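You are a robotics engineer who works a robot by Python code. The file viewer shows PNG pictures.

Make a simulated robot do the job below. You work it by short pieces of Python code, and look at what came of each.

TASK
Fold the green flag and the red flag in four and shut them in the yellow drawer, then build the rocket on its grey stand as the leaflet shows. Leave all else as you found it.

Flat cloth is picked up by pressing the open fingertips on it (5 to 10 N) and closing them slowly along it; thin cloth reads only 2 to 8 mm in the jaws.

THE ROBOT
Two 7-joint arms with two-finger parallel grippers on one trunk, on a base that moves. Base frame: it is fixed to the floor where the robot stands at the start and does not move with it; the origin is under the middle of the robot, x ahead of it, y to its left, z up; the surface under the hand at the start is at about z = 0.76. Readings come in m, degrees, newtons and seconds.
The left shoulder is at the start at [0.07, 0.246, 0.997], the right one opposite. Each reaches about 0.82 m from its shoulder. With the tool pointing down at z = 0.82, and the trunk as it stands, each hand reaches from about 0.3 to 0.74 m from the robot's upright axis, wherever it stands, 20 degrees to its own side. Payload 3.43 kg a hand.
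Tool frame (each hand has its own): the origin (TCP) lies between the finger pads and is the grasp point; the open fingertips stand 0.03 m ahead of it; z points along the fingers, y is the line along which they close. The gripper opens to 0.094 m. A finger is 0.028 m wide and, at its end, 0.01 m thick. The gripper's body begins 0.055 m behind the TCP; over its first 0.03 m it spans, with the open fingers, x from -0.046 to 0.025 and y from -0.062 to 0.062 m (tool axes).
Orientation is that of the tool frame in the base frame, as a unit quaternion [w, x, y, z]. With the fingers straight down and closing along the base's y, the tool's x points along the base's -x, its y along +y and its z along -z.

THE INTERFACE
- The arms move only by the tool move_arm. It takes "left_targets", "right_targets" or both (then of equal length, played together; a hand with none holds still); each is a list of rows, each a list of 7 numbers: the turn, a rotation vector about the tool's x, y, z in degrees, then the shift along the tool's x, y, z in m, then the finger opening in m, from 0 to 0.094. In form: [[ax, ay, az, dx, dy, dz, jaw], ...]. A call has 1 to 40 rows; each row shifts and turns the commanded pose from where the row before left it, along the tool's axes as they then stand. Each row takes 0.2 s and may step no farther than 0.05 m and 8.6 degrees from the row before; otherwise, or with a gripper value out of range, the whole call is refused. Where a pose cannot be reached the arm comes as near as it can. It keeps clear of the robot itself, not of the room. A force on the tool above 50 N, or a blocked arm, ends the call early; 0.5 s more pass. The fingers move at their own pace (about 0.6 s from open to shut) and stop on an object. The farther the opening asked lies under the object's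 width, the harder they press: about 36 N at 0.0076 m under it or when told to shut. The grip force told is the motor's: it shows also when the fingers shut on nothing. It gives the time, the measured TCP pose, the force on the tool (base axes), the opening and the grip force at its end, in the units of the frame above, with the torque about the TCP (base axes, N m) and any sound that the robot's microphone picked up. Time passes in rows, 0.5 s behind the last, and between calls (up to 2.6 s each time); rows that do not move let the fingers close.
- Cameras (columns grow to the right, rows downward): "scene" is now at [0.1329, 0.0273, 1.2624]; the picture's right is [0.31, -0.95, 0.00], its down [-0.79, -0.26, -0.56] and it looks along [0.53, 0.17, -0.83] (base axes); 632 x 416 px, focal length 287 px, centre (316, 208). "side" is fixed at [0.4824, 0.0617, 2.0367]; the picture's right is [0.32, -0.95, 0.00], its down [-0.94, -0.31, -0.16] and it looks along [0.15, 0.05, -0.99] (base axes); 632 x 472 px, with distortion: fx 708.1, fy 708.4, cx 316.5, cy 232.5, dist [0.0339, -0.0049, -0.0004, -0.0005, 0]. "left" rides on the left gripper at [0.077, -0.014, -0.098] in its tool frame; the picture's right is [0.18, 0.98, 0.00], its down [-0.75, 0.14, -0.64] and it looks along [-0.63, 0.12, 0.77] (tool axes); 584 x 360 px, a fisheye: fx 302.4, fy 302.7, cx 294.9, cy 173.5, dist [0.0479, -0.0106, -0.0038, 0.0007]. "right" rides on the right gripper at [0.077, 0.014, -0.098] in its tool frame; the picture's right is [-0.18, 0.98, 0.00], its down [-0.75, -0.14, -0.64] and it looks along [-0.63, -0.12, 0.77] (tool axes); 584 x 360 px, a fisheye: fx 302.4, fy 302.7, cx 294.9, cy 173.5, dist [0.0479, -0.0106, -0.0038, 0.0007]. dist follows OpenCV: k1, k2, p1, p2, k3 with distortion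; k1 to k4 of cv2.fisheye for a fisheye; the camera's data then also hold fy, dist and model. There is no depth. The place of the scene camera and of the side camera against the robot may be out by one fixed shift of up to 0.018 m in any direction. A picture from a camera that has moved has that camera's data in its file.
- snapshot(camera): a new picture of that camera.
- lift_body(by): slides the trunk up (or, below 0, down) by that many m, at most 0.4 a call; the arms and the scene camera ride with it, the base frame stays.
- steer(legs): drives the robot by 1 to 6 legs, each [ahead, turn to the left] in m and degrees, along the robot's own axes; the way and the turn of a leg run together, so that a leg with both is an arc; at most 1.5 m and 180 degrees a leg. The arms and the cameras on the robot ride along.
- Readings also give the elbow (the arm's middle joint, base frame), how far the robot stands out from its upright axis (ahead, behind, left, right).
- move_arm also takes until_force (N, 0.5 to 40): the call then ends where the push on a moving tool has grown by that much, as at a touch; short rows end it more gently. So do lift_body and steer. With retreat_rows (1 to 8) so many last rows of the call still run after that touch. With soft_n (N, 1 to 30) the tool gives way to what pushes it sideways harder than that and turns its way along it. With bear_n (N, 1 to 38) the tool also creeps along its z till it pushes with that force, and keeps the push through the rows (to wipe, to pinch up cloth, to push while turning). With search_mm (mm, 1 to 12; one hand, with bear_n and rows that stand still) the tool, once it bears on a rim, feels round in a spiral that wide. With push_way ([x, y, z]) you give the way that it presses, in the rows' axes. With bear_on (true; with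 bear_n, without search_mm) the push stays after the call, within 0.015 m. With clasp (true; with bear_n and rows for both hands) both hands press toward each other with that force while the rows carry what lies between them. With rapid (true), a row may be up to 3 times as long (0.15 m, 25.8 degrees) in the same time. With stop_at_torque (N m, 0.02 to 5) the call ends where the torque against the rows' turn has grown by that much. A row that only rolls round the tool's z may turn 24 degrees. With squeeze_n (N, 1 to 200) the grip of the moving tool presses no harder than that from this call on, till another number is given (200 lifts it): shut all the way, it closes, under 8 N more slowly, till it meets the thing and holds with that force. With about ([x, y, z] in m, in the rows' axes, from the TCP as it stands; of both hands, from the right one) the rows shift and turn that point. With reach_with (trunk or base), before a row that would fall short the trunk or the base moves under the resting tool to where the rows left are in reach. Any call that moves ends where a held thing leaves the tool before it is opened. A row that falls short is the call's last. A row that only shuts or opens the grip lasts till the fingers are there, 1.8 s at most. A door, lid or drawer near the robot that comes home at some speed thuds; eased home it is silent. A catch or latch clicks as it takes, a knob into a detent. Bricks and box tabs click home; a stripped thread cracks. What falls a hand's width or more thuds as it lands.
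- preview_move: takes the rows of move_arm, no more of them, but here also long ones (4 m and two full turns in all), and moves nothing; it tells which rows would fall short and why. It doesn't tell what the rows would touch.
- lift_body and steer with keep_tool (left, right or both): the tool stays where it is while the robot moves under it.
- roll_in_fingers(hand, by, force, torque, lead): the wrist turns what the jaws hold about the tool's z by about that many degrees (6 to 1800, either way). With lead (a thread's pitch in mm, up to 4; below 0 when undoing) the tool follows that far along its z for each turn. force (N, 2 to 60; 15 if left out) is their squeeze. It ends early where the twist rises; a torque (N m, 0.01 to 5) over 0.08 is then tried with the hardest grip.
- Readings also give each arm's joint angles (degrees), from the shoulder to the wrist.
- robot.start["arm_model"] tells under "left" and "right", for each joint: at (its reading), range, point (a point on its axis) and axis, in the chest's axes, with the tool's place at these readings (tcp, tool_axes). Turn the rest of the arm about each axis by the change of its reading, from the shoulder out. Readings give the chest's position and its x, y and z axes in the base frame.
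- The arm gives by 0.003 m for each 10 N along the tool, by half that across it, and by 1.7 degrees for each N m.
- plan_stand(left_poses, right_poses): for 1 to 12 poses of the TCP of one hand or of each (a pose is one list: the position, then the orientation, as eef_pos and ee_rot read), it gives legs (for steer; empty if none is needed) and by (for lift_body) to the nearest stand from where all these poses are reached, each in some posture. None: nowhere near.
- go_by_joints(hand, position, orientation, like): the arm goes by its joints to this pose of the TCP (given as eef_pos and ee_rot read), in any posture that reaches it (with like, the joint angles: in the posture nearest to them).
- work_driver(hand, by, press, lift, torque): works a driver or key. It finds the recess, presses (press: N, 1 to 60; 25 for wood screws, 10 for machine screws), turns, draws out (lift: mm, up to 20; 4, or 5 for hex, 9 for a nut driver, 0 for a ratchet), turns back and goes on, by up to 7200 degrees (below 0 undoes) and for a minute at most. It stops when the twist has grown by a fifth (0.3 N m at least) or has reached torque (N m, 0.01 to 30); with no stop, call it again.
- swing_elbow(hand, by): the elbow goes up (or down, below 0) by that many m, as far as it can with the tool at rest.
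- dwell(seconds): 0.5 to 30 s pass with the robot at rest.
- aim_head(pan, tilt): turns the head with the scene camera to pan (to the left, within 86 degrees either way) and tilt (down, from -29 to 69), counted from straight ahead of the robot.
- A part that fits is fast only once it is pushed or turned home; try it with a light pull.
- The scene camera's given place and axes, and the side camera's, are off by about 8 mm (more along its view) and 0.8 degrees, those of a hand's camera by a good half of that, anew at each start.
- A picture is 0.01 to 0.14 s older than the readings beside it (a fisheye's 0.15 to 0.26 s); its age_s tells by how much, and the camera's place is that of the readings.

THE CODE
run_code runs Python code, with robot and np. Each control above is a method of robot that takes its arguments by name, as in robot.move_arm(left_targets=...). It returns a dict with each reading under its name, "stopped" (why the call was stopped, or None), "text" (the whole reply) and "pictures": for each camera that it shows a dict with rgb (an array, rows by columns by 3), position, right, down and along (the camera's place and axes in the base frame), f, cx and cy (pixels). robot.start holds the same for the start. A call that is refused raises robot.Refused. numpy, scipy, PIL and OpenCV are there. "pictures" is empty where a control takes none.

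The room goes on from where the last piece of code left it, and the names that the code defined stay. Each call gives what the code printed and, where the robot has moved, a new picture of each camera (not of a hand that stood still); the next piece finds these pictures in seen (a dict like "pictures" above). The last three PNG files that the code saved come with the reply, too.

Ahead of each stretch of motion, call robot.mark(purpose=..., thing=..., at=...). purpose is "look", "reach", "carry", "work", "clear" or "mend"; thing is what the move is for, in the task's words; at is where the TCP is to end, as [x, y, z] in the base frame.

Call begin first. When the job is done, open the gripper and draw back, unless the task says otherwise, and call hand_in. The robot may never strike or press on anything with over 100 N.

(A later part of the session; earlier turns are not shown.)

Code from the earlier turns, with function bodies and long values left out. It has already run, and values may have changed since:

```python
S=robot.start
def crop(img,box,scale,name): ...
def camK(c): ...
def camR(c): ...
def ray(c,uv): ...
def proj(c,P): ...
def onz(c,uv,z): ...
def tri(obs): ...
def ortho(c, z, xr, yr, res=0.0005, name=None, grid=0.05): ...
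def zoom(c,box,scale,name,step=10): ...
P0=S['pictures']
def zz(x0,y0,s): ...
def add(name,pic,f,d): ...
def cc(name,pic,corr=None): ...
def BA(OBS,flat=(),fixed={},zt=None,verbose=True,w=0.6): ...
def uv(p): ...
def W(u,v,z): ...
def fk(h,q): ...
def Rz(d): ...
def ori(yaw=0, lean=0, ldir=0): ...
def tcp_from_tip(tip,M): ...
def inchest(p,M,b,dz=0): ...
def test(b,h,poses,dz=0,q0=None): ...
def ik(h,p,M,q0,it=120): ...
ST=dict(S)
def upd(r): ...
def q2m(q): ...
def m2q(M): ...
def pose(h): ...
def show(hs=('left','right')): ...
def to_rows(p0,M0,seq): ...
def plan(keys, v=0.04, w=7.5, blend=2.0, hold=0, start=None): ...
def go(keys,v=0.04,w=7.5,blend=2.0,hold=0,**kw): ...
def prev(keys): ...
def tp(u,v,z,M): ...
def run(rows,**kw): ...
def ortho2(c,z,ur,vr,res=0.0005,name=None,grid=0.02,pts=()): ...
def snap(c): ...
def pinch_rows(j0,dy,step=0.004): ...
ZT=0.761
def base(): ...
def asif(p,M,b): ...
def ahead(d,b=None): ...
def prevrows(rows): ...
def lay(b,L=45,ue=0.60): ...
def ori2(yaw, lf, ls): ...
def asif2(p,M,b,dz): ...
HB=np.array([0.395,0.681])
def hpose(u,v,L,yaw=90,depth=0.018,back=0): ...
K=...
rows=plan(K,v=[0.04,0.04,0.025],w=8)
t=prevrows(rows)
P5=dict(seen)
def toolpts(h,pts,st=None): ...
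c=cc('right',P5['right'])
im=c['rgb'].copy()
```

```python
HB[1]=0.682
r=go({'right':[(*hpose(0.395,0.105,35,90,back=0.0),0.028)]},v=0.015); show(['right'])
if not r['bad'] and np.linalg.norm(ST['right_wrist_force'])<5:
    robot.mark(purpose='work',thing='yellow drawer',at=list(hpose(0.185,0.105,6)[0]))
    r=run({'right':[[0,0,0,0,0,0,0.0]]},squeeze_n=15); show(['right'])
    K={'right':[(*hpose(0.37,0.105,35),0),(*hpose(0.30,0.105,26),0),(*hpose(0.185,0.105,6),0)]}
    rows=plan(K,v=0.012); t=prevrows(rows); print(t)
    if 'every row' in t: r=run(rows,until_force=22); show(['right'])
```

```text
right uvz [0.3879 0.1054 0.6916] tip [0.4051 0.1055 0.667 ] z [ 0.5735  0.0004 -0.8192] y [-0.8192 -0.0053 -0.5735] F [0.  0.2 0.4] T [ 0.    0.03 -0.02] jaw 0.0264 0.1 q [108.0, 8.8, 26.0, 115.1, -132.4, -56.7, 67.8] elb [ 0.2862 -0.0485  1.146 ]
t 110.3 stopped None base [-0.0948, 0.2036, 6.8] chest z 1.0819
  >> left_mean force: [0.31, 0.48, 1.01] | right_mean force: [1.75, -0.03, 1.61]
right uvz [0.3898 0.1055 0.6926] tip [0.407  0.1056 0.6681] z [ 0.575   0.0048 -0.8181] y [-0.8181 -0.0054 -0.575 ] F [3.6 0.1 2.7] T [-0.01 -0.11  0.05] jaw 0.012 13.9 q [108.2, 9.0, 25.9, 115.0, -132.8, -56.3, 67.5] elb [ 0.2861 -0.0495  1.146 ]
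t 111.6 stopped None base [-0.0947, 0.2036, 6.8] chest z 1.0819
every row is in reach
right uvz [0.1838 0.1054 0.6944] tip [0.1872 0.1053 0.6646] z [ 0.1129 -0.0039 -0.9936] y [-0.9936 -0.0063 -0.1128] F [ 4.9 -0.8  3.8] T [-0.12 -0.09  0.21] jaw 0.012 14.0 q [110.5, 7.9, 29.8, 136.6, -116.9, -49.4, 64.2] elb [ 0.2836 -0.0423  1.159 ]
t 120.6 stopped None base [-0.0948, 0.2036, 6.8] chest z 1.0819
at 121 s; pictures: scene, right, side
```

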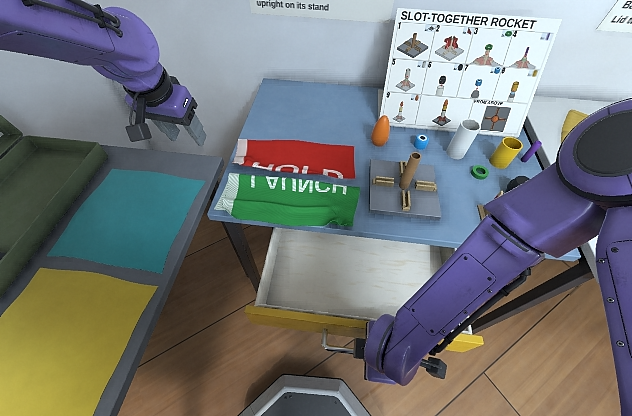

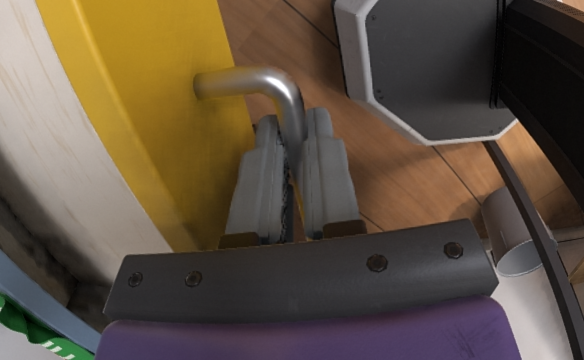

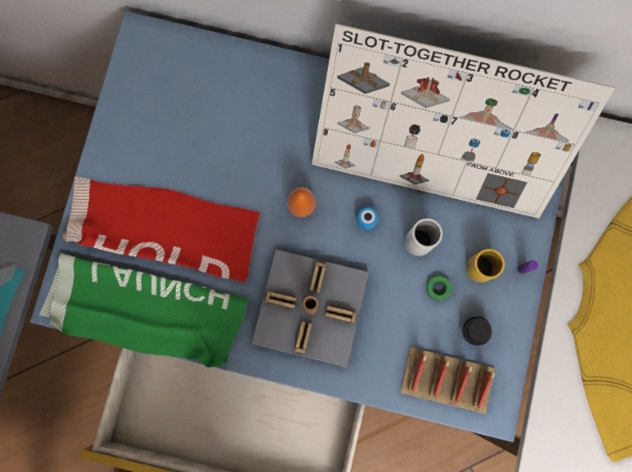

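```python
robot.mark(purpose='clear',thing='yellow drawer',at=list(W(0.185,0.105,0.77)))
r=run({'right':[[0,0,0,0,0,0,0.026]]},squeeze_n=200)
robot.mark(purpose='reach',thing='green flag',at=list(W(0.495,0.334,0.81)))
K={'right':[(*hpose(0.187,0.105,3,back=0.045),0.026),(*tp(0.205,0.11,0.755,ori(85,0)),0.03),(*tp(0.33,0.2,0.83,ori(45,3)),0.045),(*tp(0.485,0.325,0.83,ori(3,6)),0.05),(*tp(0.496,0.334,0.79,ori(0,6)),0.05)]}
rows=plan(K,v=[0.02,0.025,0.04,0.04,0.02],w=8,blend=1.5); t=prevrows(rows); print(len(rows['right']),t)
if 'every row' in t: r=run(rows); show(['right'])
P6={c:snap(c) for c in ('scene','side','right')}
zoom(P6['scene'],(230,210,500,360),6,'a.png',20)
zoom(P6['side'],(70,330,390,472),5,'b.png',20)
```

```text
>> left_mean force: [0.29, 0.44, 1.04] | right_mean force: [0.55, 0.13, 0.24]
19 every row is in reach
right uvz [0.4949 0.3299 0.8176] tip [0.4978 0.3299 0.7877] z [ 0.0961  0.0018 -0.9954] y [0.0125 0.9999 0.003 ] F [-0.5 -0.1  0. ] T [ 0.02 -0.06  0.01] jaw 0.0498 0.1 q [102.7, -19.3, 42.6, 44.9, -25.2, -74.6, 74.6] elb [0.2619 0.0957 1.118 ]
t 125.7 stopped None base [-0.0948, 0.2036, 6.8] chest z 1.0808
at 126 s; pictures: scene, right, side, a.png, b.png
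```

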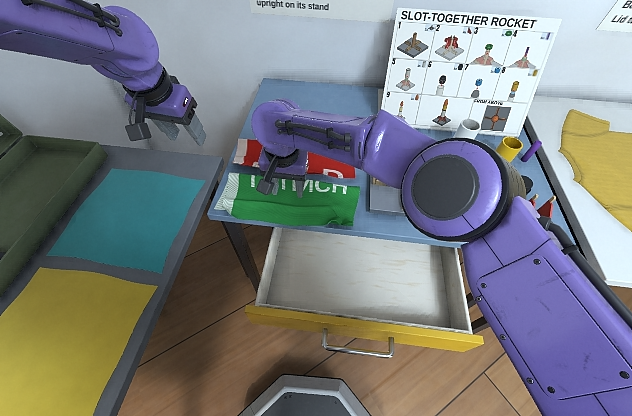

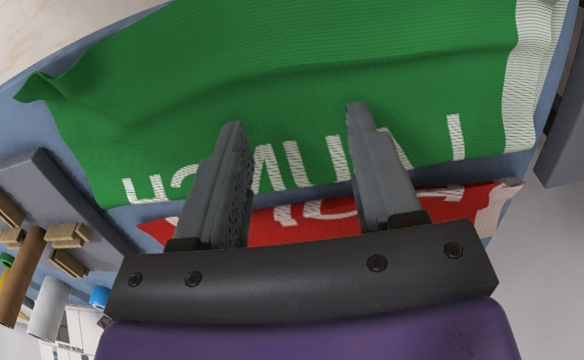

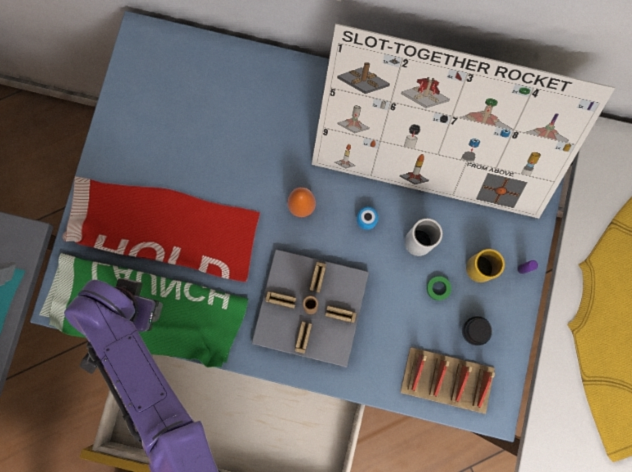

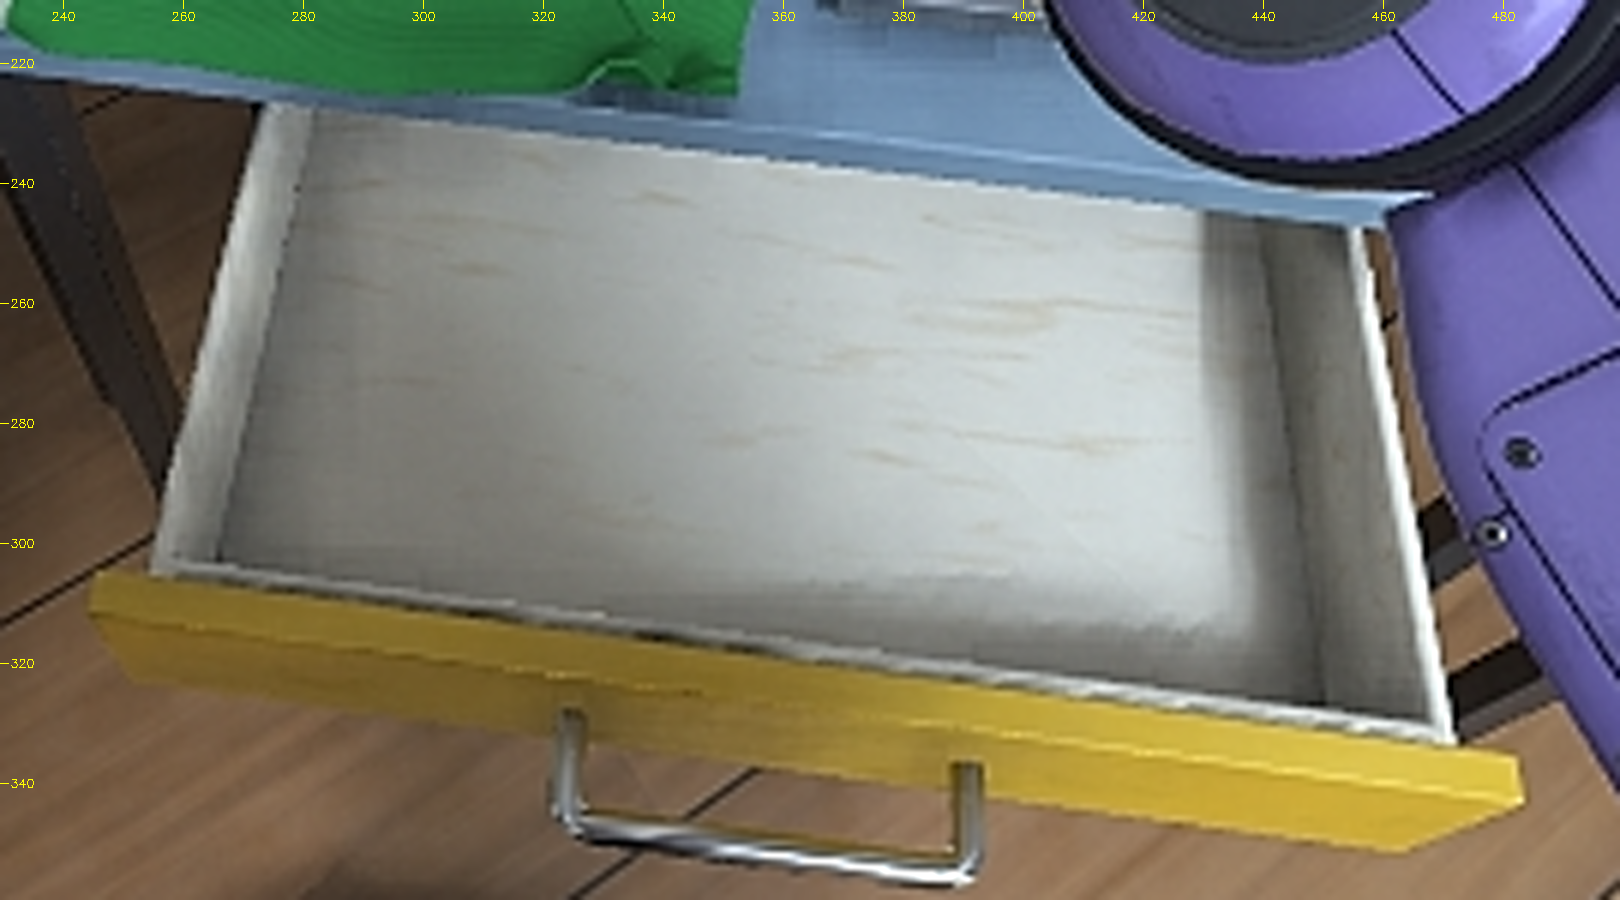

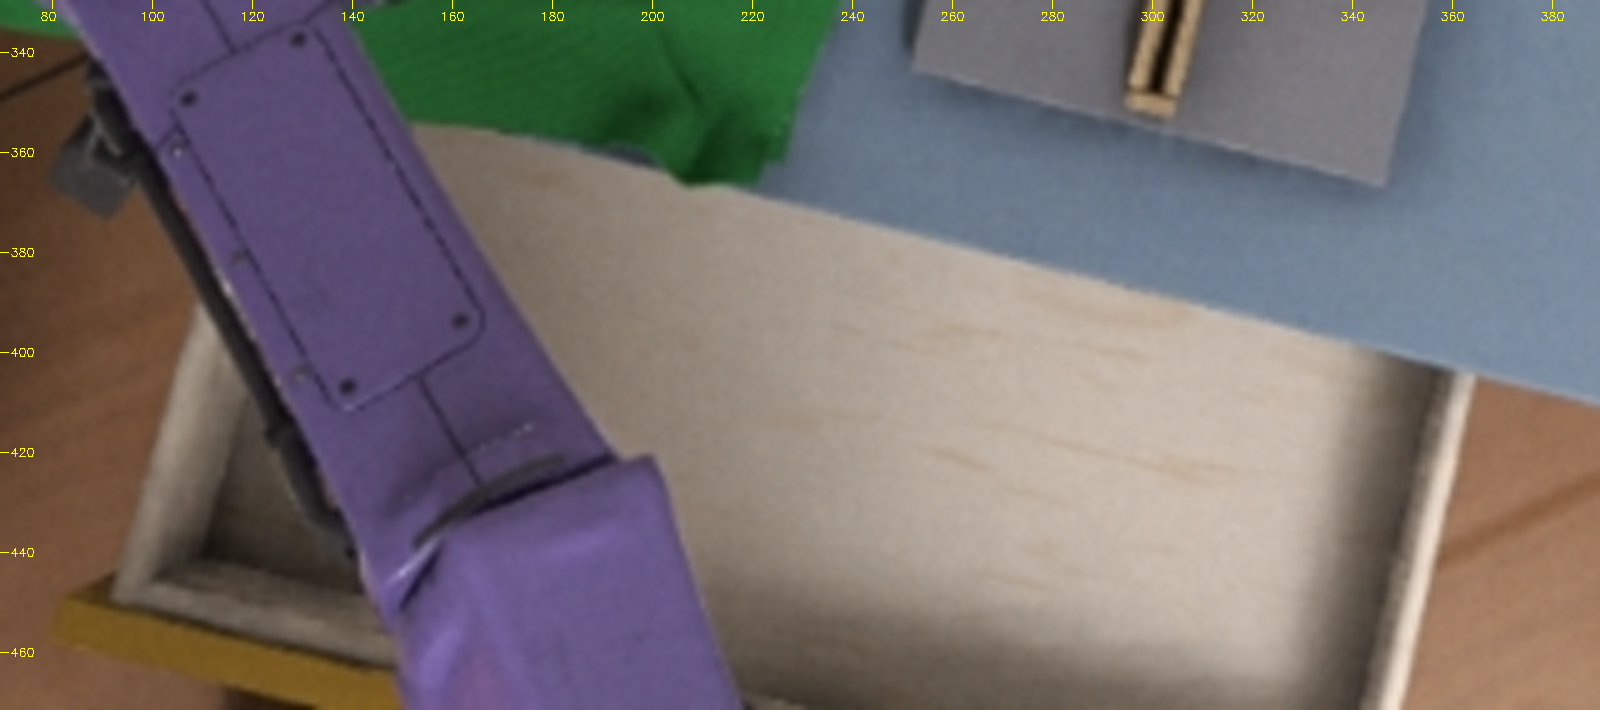

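```python
sc=cc('scene',P6['scene']); sd=cc('side',P6['side']); f1=zz(230,210,6); f2=zz(70,330,5)
for n,a,b in (('grain',(890,458),(960,460)),('grain2',(1100,446),(1180,470)),('topFLouter',(152,574),(111,598)),('panel',(88,612),(50,638))):
    X,e=tri([(sc,f1(*a)),(sd,f2(*b))]); print(n,uv(X),e)
for z in (0.645,0.65):
    print(z,'floor left',uv(onz(sc,f1(217,555),z)),uv(onz(sd,f2(200,555),z)),'floor right',uv(onz(sc,f1(1325,700),z)),uv(onz(sd,f2(1390,600),z)))
print('rim',uv(onz(sc,f1(1432,720),0.72)),uv(onz(sc,f1(172,560),0.72)))
r=go({'right':[(*tp(0.496,0.334,ZT+.005,ori(0,4)),0.05)]},v=0.012); show(['right'])
if not r['bad']:
    robot.mark(purpose='work',thing='green flag',at=list(W(0.494,0.334,0.792)))
    r=run({'right':[[0,0,0,0,0,0,0.05]]*6+pinch_rows(0.05,0)},bear_n=8); show(['right'])
```

```text
grain [0.3413 0.0844 0.6433] [0.002, 0.002]
grain2 [0.3565 0.0008 0.6491] [0.0042, 0.0042]
topFLouter [0.2352 0.3598 0.7192] [0.0031, 0.0031]
panel [0.2183 0.3766 0.7235] [0.0021, 0.0021]
0.645 floor left [0.2654 0.3499 0.645 ] [0.2429 0.3545 0.645 ] floor right [ 0.265 -0.083  0.645] [ 0.3309 -0.0837  0.645 ]
0.65 floor left [0.264  0.3489 0.65  ] [0.2438 0.3533 0.65  ] floor right [ 0.2636 -0.0808  0.65  ] [ 0.3315 -0.0833  0.65  ]
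rim [ 0.2417 -0.0861  0.72  ] [0.2403 0.3507 0.72  ]
right uvz [0.4939 0.334  0.7953] tip [0.4961 0.334  0.7654] z [ 0.072  -0.0006 -0.9974] y [-0.0013  1.     -0.0007] F [-0.5 -0.3  0.2] T [ 0.03 -0.07  0.02] jaw 0.0498 0.1 q [97.8, -21.3, 41.7, 39.0, -24.6, -76.2, 72.5] elb [0.2596 0.1049 1.094 ]
t 127.0 stopped None base [-0.0948, 0.2036, 6.8] chest z 1.0808
  >> left_mean force: [-0.1, 0.6, 0.53] | right_mean force: [-0.64, -0.73, 7.49]
right uvz [0.4944 0.334  0.7924] tip [0.4965 0.3343 0.7625] z [ 0.0702  0.0075 -0.9975] y [-0.0036  1.      0.0073] F [-0.1 -0.8  8.3] T [0.04 0.1  0.04] jaw 0.0027 33.8 q [96.9, -21.6, 41.3, 37.8, -24.1, -76.0, 71.6] elb [0.2596 0.1059 1.09  ]
t 133.4 stopped None base [-0.0948, 0.2036, 6.8] chest z 1.0808
at 133 s; pictures: scene, right, side
```

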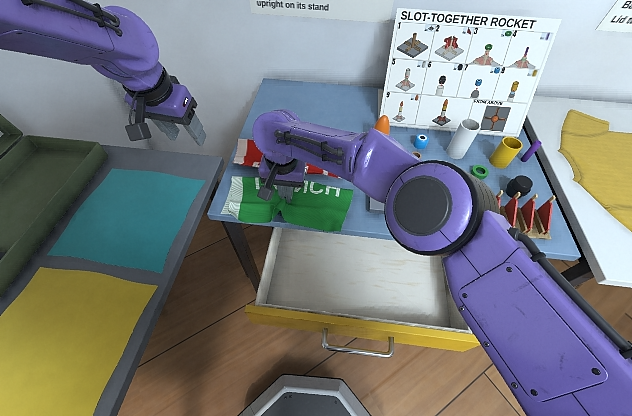

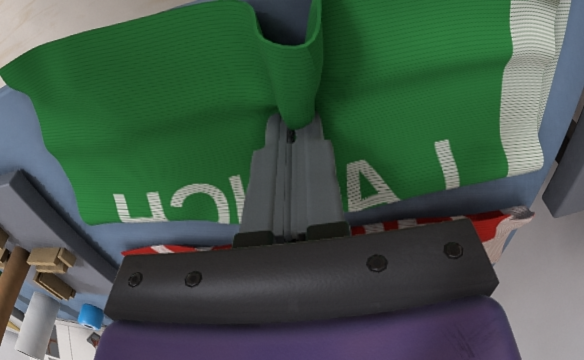

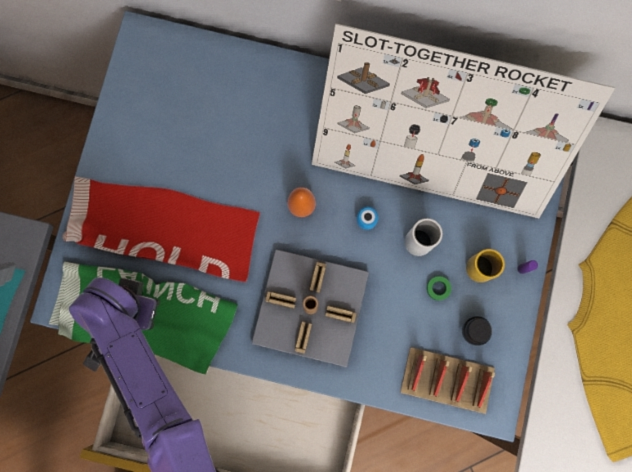

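```python
zoom(seen['right'],(200,0,400,160),7,'a.png',20)
zoom(seen['scene'],(210,160,370,245),9,'b.png',20)
```

```text
at 133 s; pictures: a.png, b.png
```

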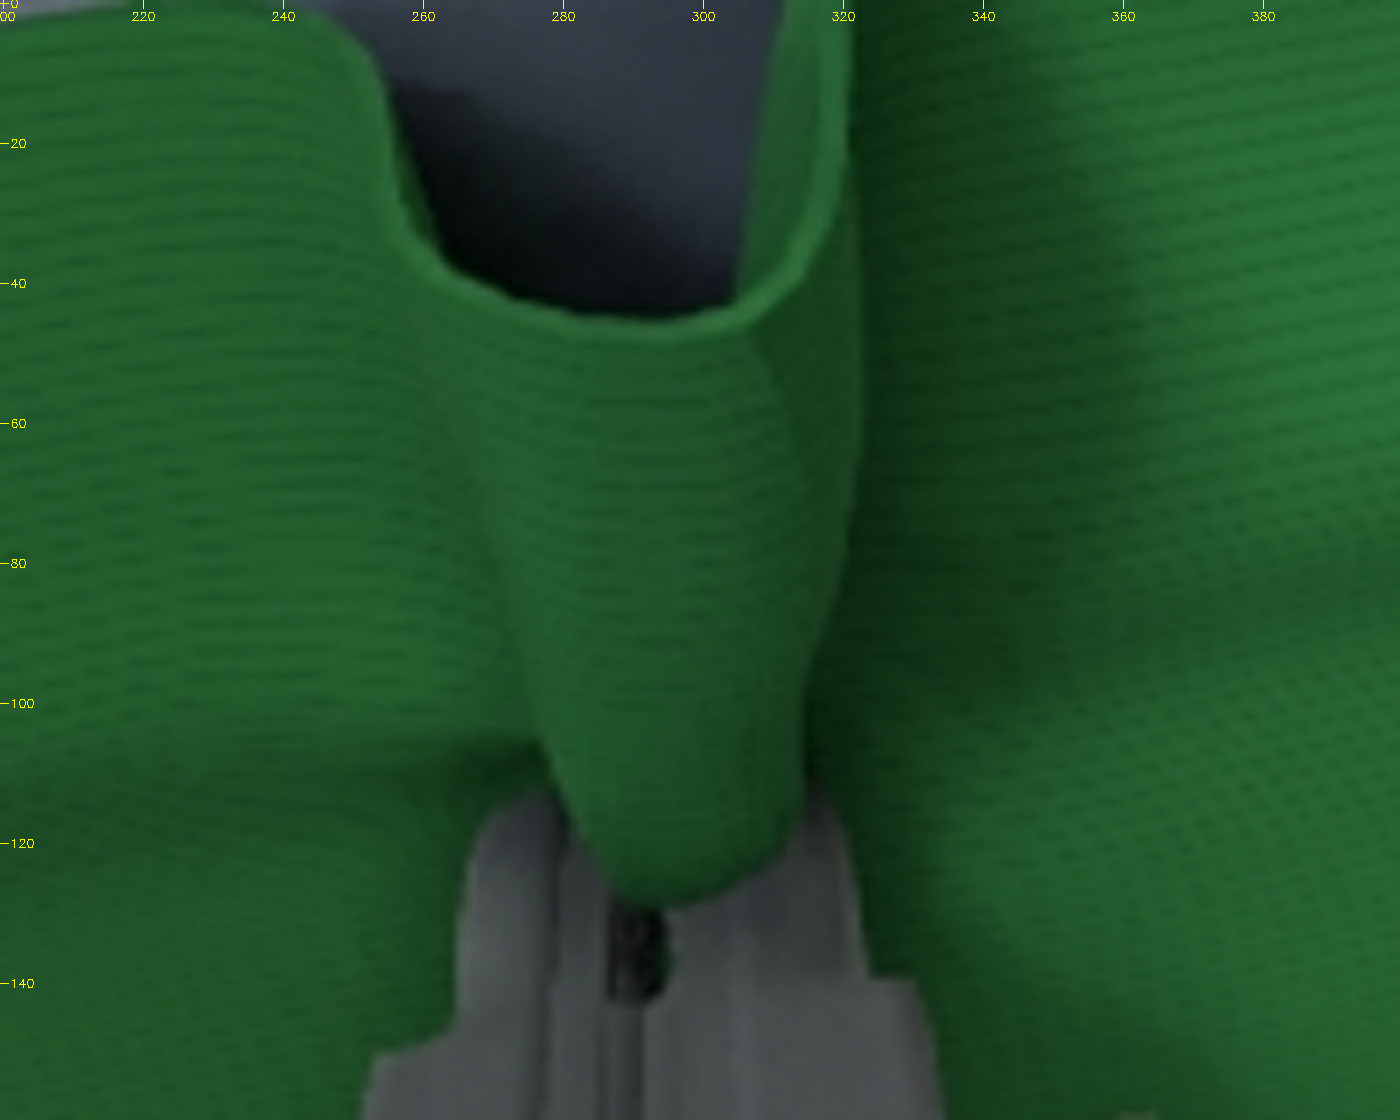

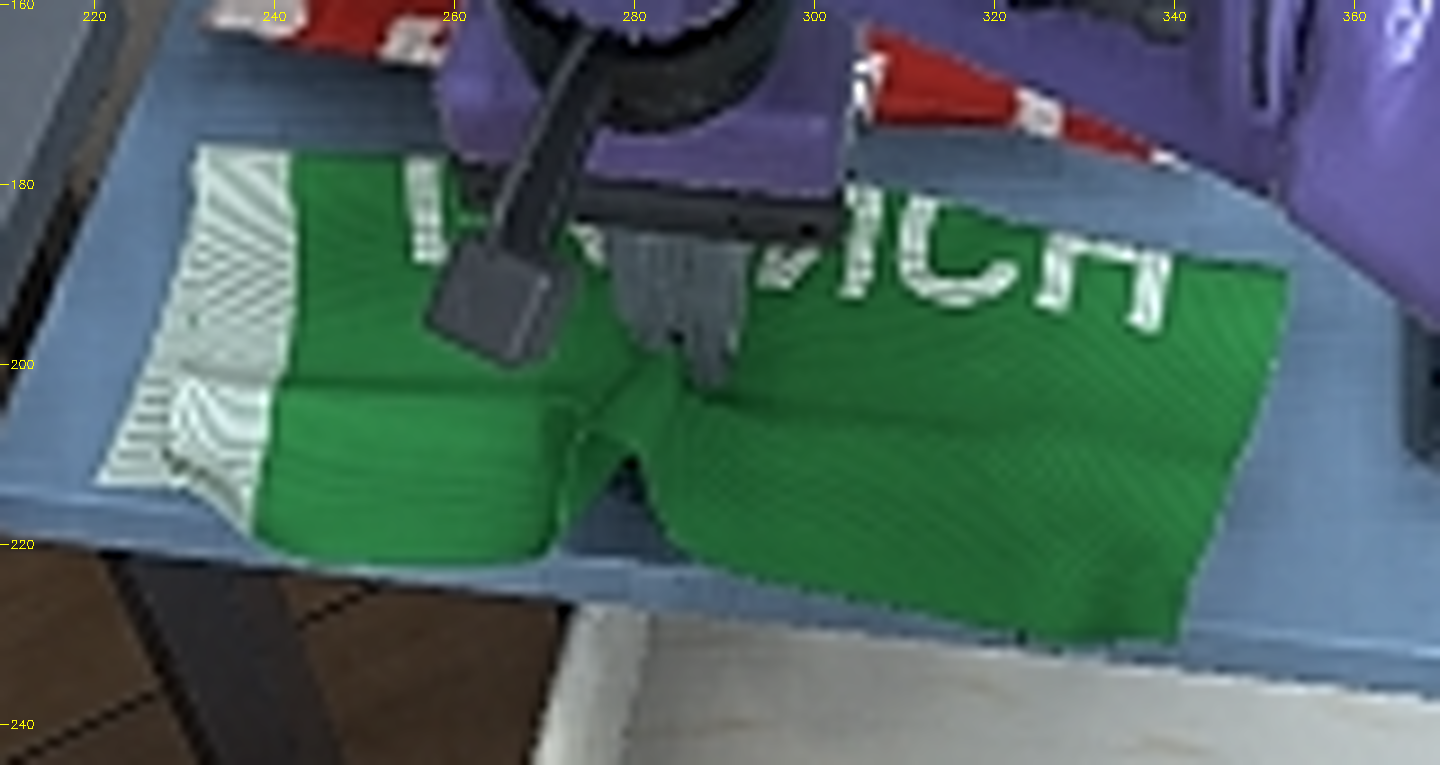

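```python
robot.mark(purpose='work',thing='green flag',at=list(W(0.48,0.32,0.97)))
K={'right':[(*tp(0.495,0.333,ZT+.10,ori(0,3)),0),(*tp(0.475,0.32,ZT+.185,ori(0,0)),0)]}
rows=plan(K,v=0.02); t=prevrows(rows); print(t)
if 'every row' in t: r=run(rows); show(['right'])
zoom(snap('scene'),(200,110,370,245),8,'b.png',20)
zoom(snap('left'),(0,0,260,200),5,'a.png',20)
```

```text
every row is in reach
right uvz [0.4751 0.3211 0.9721] tip [0.4751 0.3209 0.9421] z [-0.0003 -0.008  -1.    ] y [ 0.0027  1.     -0.008 ] F [-0.6 -0.1 -0.6] T [ 0.02 -0.07  0.01] jaw 0.0027 33.6 q [118.6, -15.0, 50.7, 47.5, -8.5, -96.7, 79.7] elb [0.2475 0.0777 1.195 ]
t 136.3 stopped None base [-0.0948, 0.2036, 6.8] chest z 1.0808
at 137 s; pictures: scene, right, side, b.png, a.png
```

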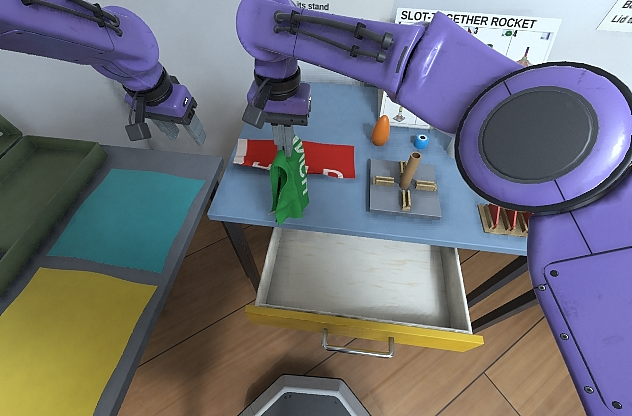

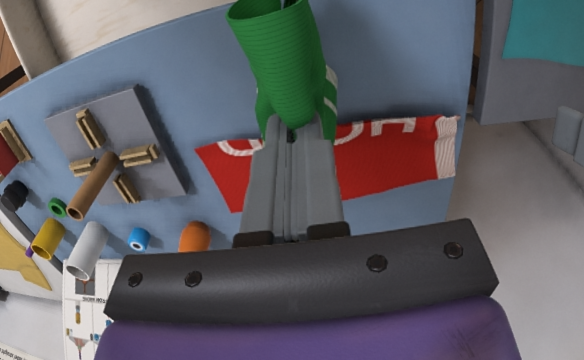

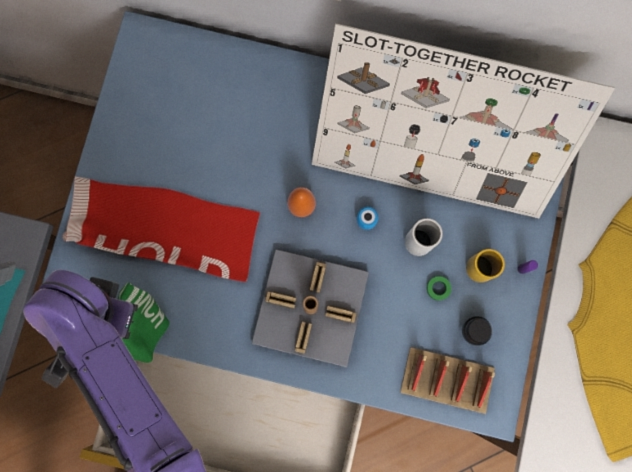

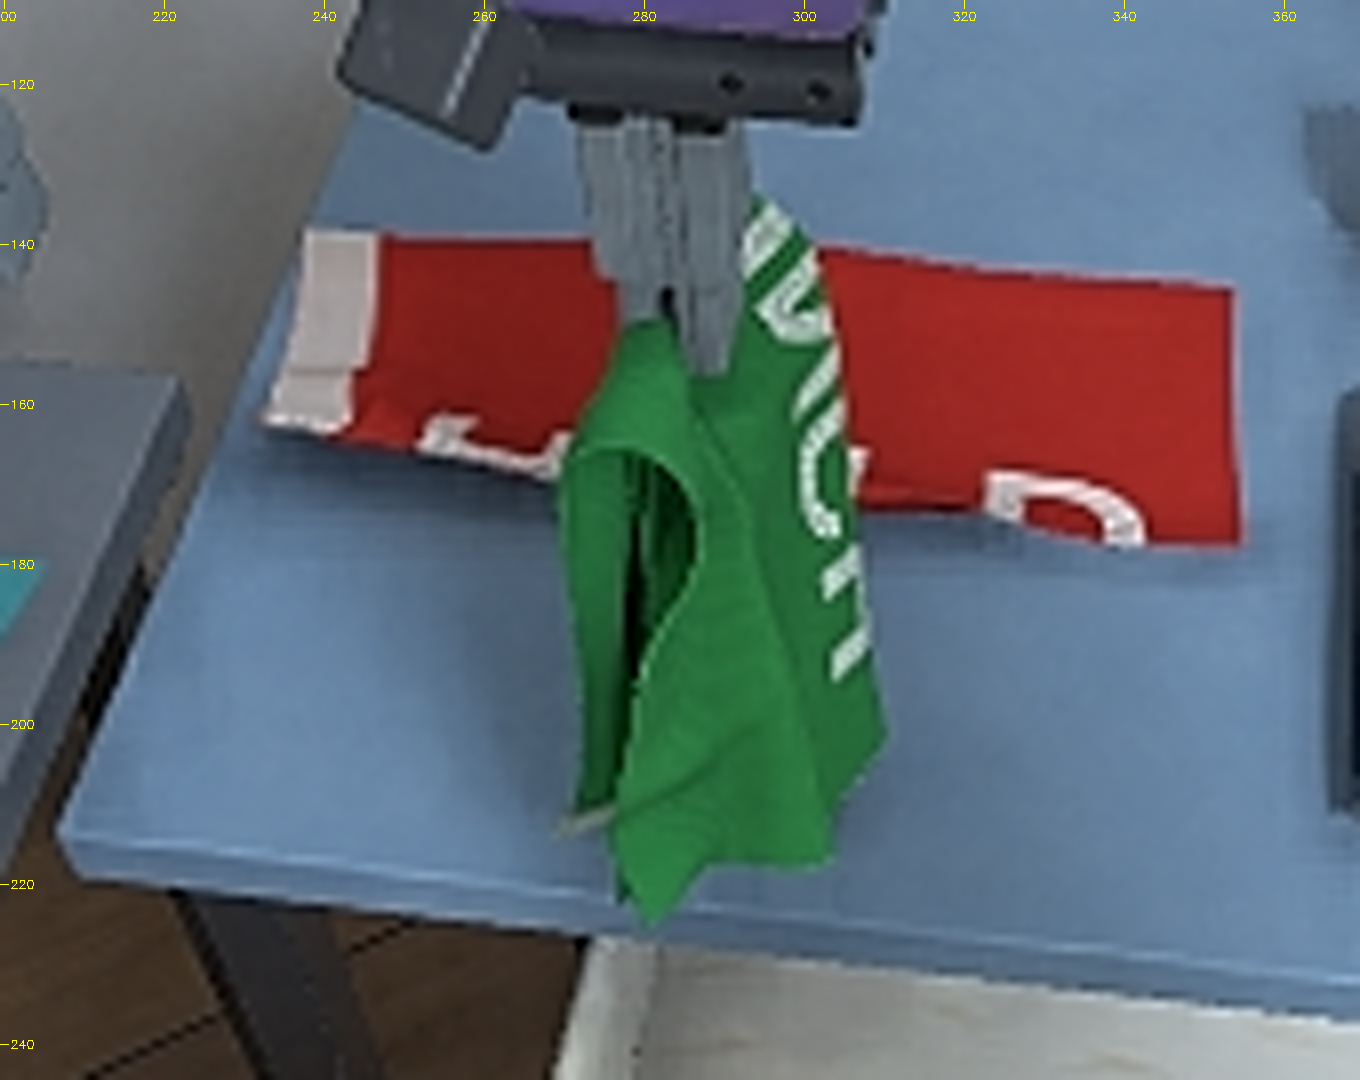

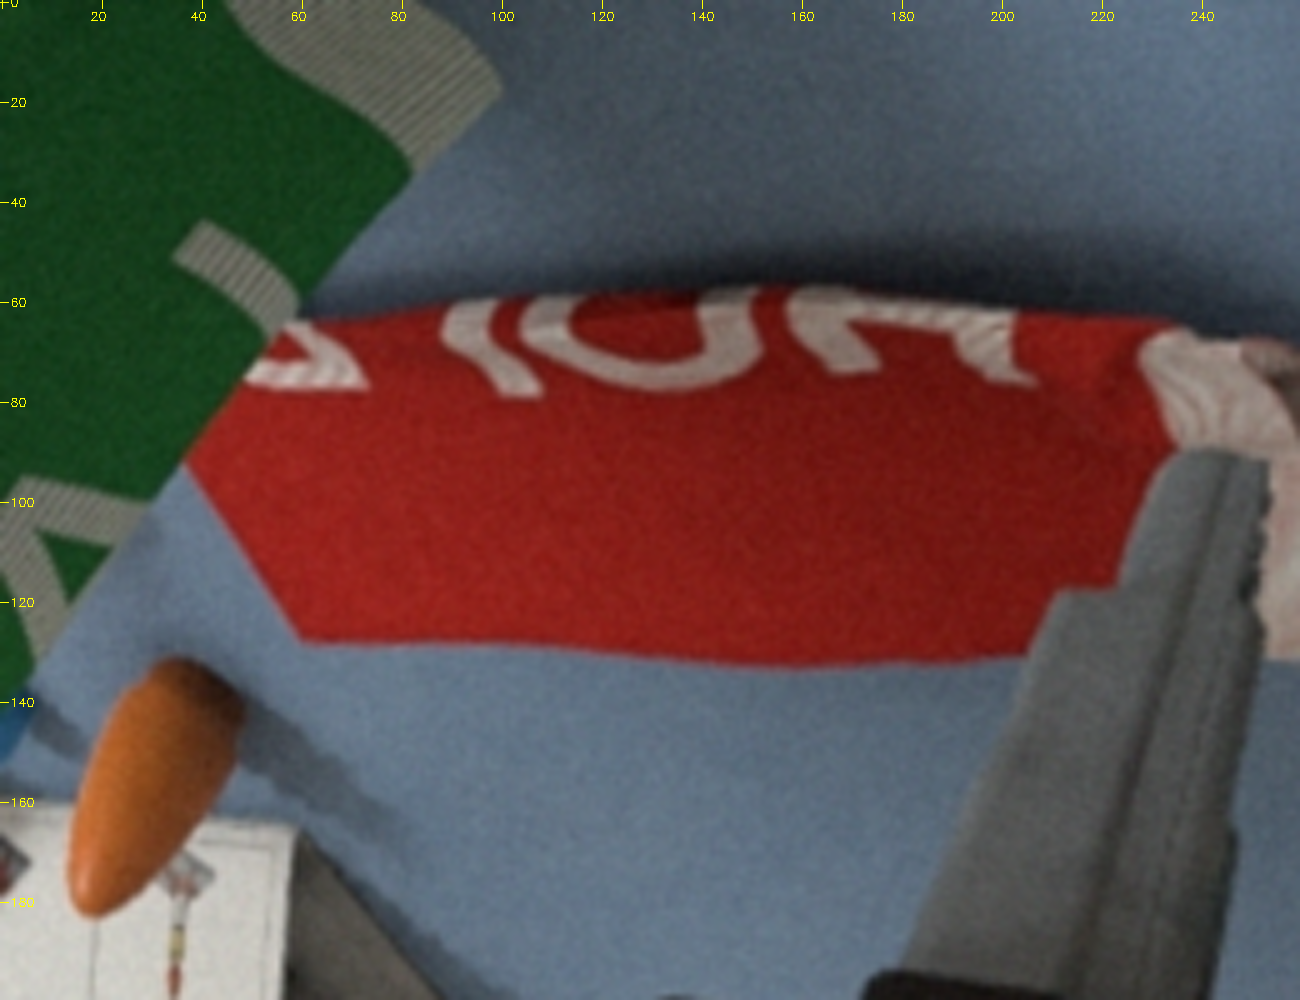

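```python
ZD=0.650
robot.mark(purpose='carry',thing='green flag',at=list(W(0.34,0.125,0.69)))
K={'right':[(*k,0) for k in (tp(0.345,0.17,0.935,ori(0,0)),tp(0.34,0.0,0.87,ori(0,0)),tp(0.34,-0.05,0.835,ori(0,0)))]}
rows=plan(K,v=[0.03,0.03,0.015],hold=1); t=prevrows(rows); print(t)
if 'every row' in t:
    r=run(rows); show(['right'])
    zoom(snap('scene'),(330,170,520,350),7,'a.png',20)
    K={'right':[(*k,0) for k in (tp(0.34,-0.018,0.795,ori2(0,0,-6)),tp(0.34,0.05,0.73,ori2(0,0,-20)),tp(0.34,0.112,ZD+0.016,ori2(0,0,-36)))]}
    rows=plan(K,v=0.015,w=5); t=prevrows(rows); print(t)
    if 'every row' in t: r=run(rows); show(['right'])
zoom(snap('scene'),(300,200,500,360),7,'b.png',20)
```

```text
every row is in reach
right uvz [ 0.3399 -0.0497  0.8643] tip [ 0.3399 -0.0495  0.8343] z [ 0.0002  0.006  -1.    ] y [0.0007 1.     0.006 ] F [-0.5 -0.4 -0.2] T [ 0.05 -0.05  0.01] jaw 0.0027 33.8 q [150.5, 51.4, 16.3, 126.0, -52.7, -66.4, 66.8] elb [ 0.13   -0.2464  1.229 ]
t 141.2 stopped None base [-0.0948, 0.2036, 6.8] chest z 1.0806
every row is in reach
right uvz [0.3394 0.1287 0.6899] tip [0.3394 0.111  0.6657] z [ 0.0004 -0.5897 -0.8076] y [-0.0051  0.8076 -0.5897] F [ 0.5  1.8 -0.1] T [-0.24  0.05 -0.01] jaw 0.0024 33.1 q [102.6, -11.6, 31.9, 87.5, -45.8, -81.1, 106.9] elb [0.2779 0.0554 1.117 ]
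t 145.6 stopped None base [-0.0948, 0.2036, 6.8] chest z 1.0804
at 146 s; pictures: scene, right, side, a.png, b.png
```

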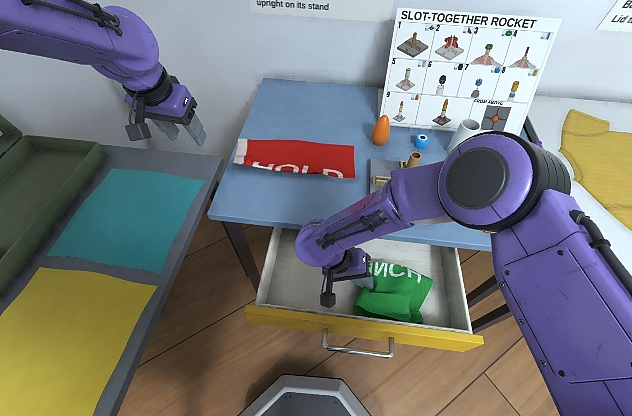

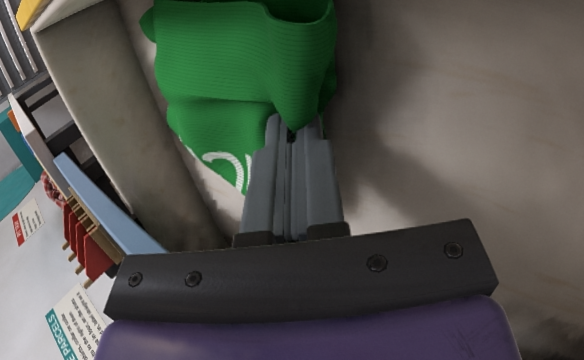

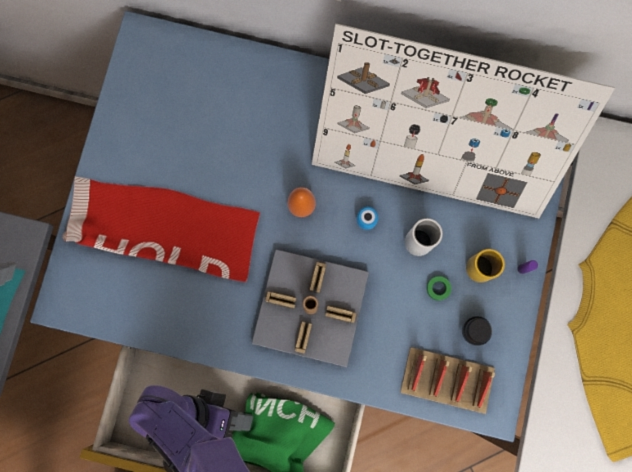

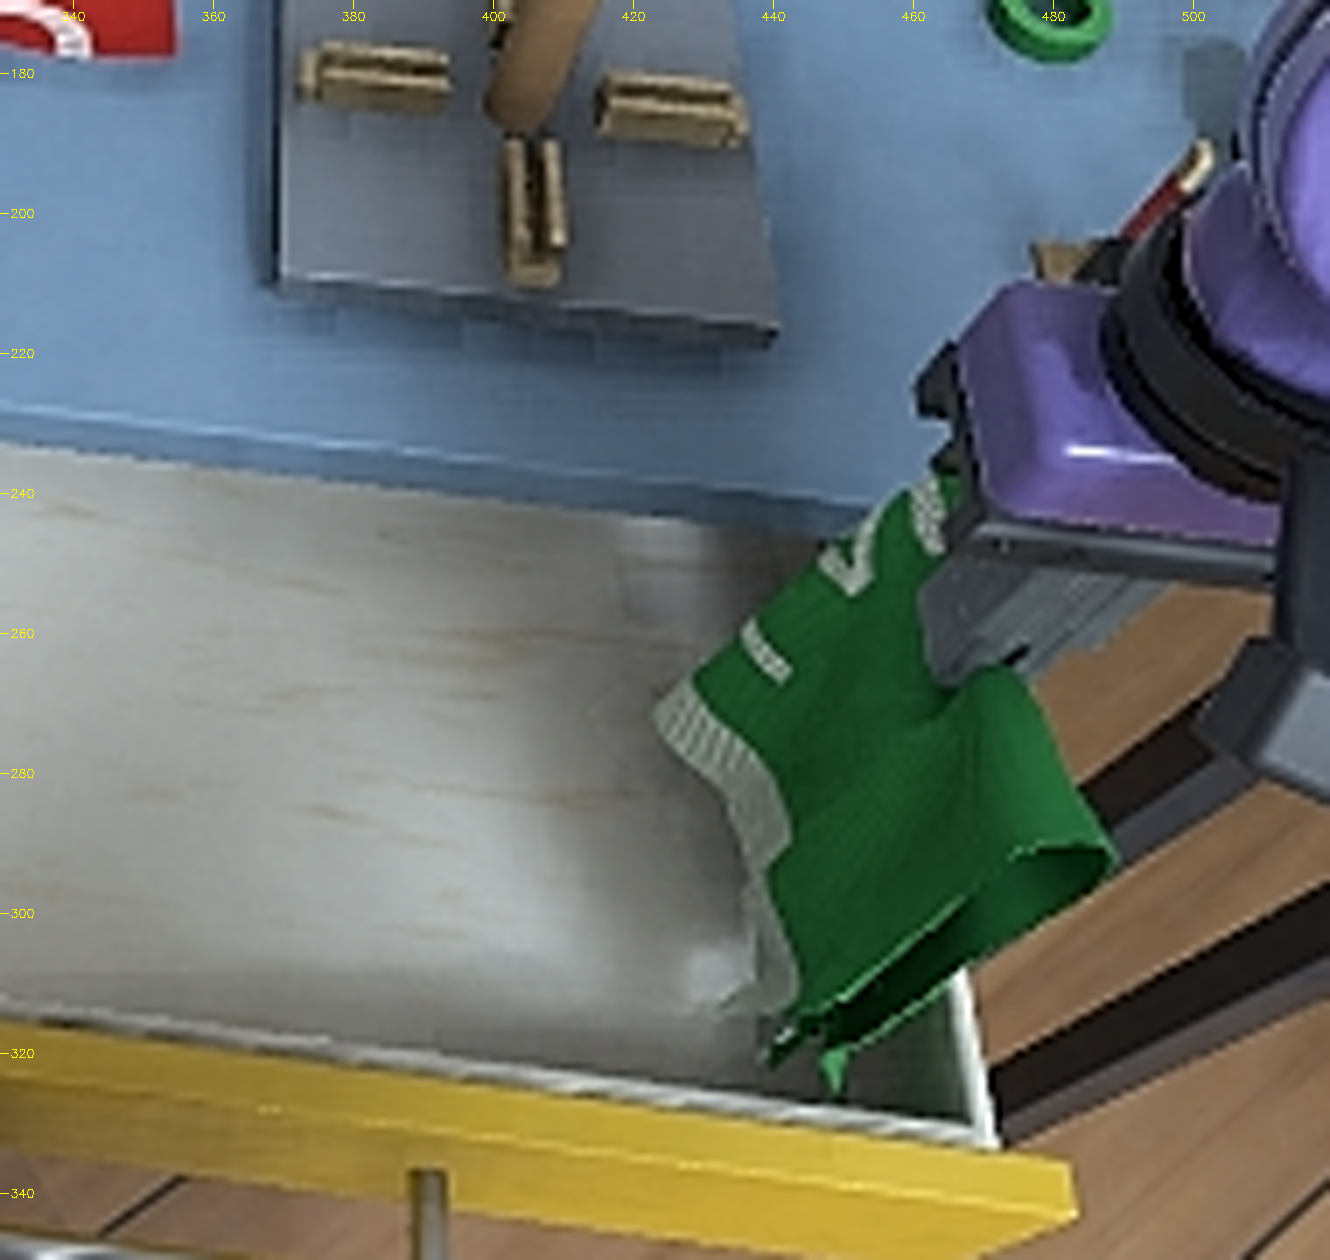

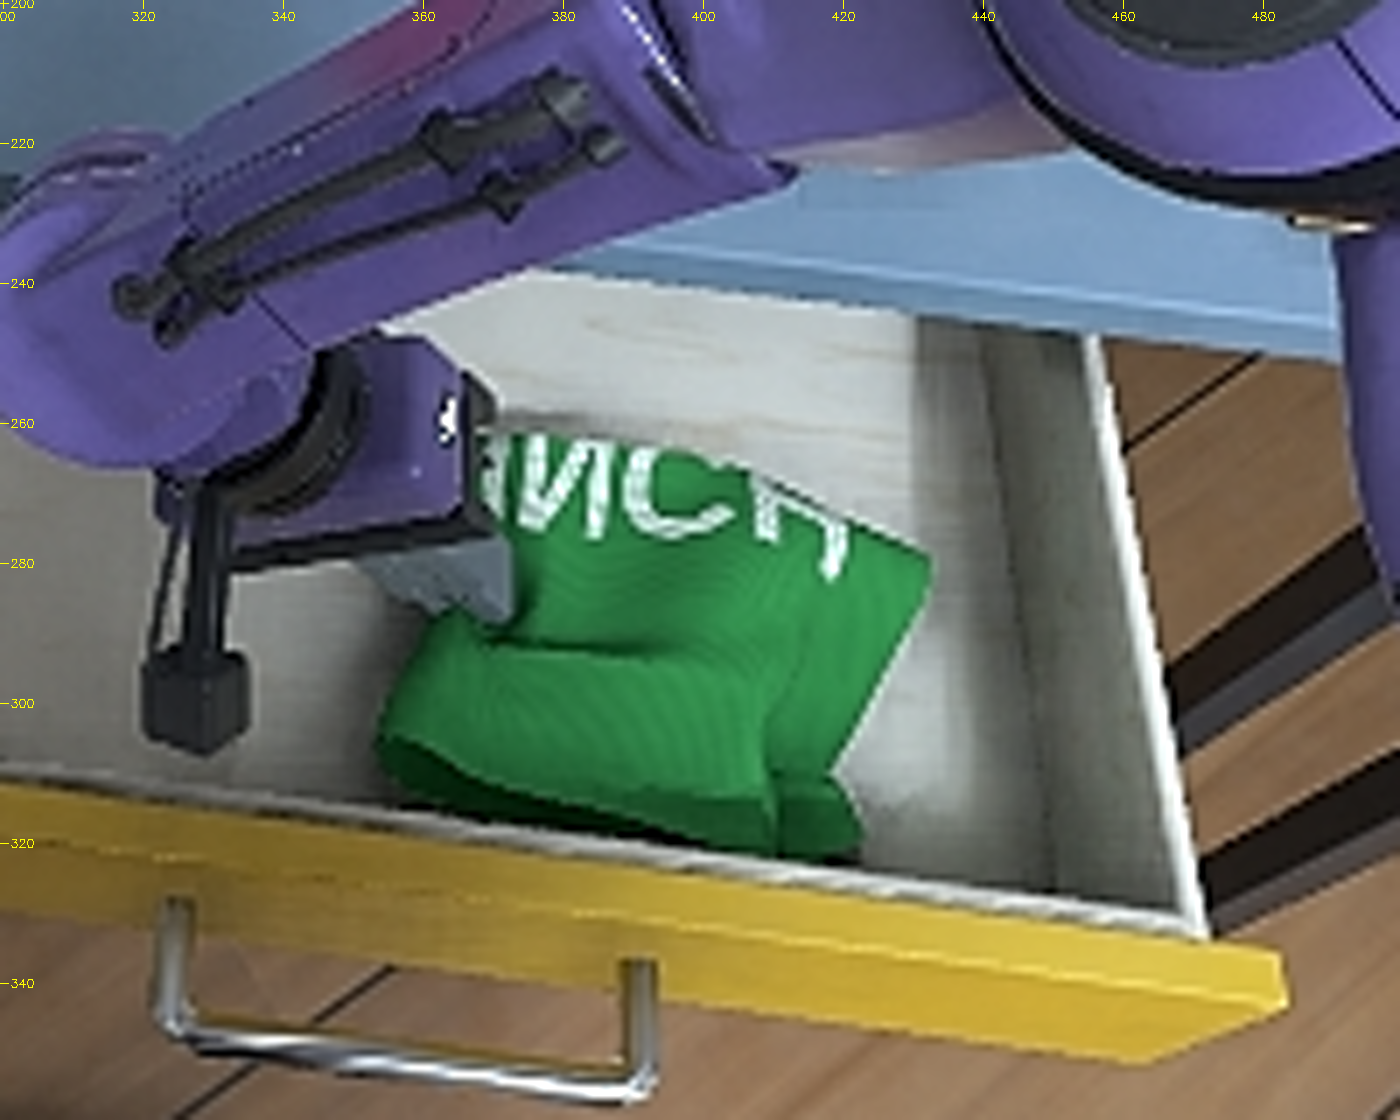

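```python
zoom(seen['right'],(110,0,370,220),5,'a.png',20)
ortho2(cc('side',seen['side']),0.66,(0.22,0.44),(-0.1,0.2),0.00025,'b.png')
ortho2(cc('scene',seen['scene']),0.66,(0.22,0.44),(-0.1,0.2),0.00025,'c.png')
```

```text
at 146 s; pictures: a.png, b.png, c.png
```

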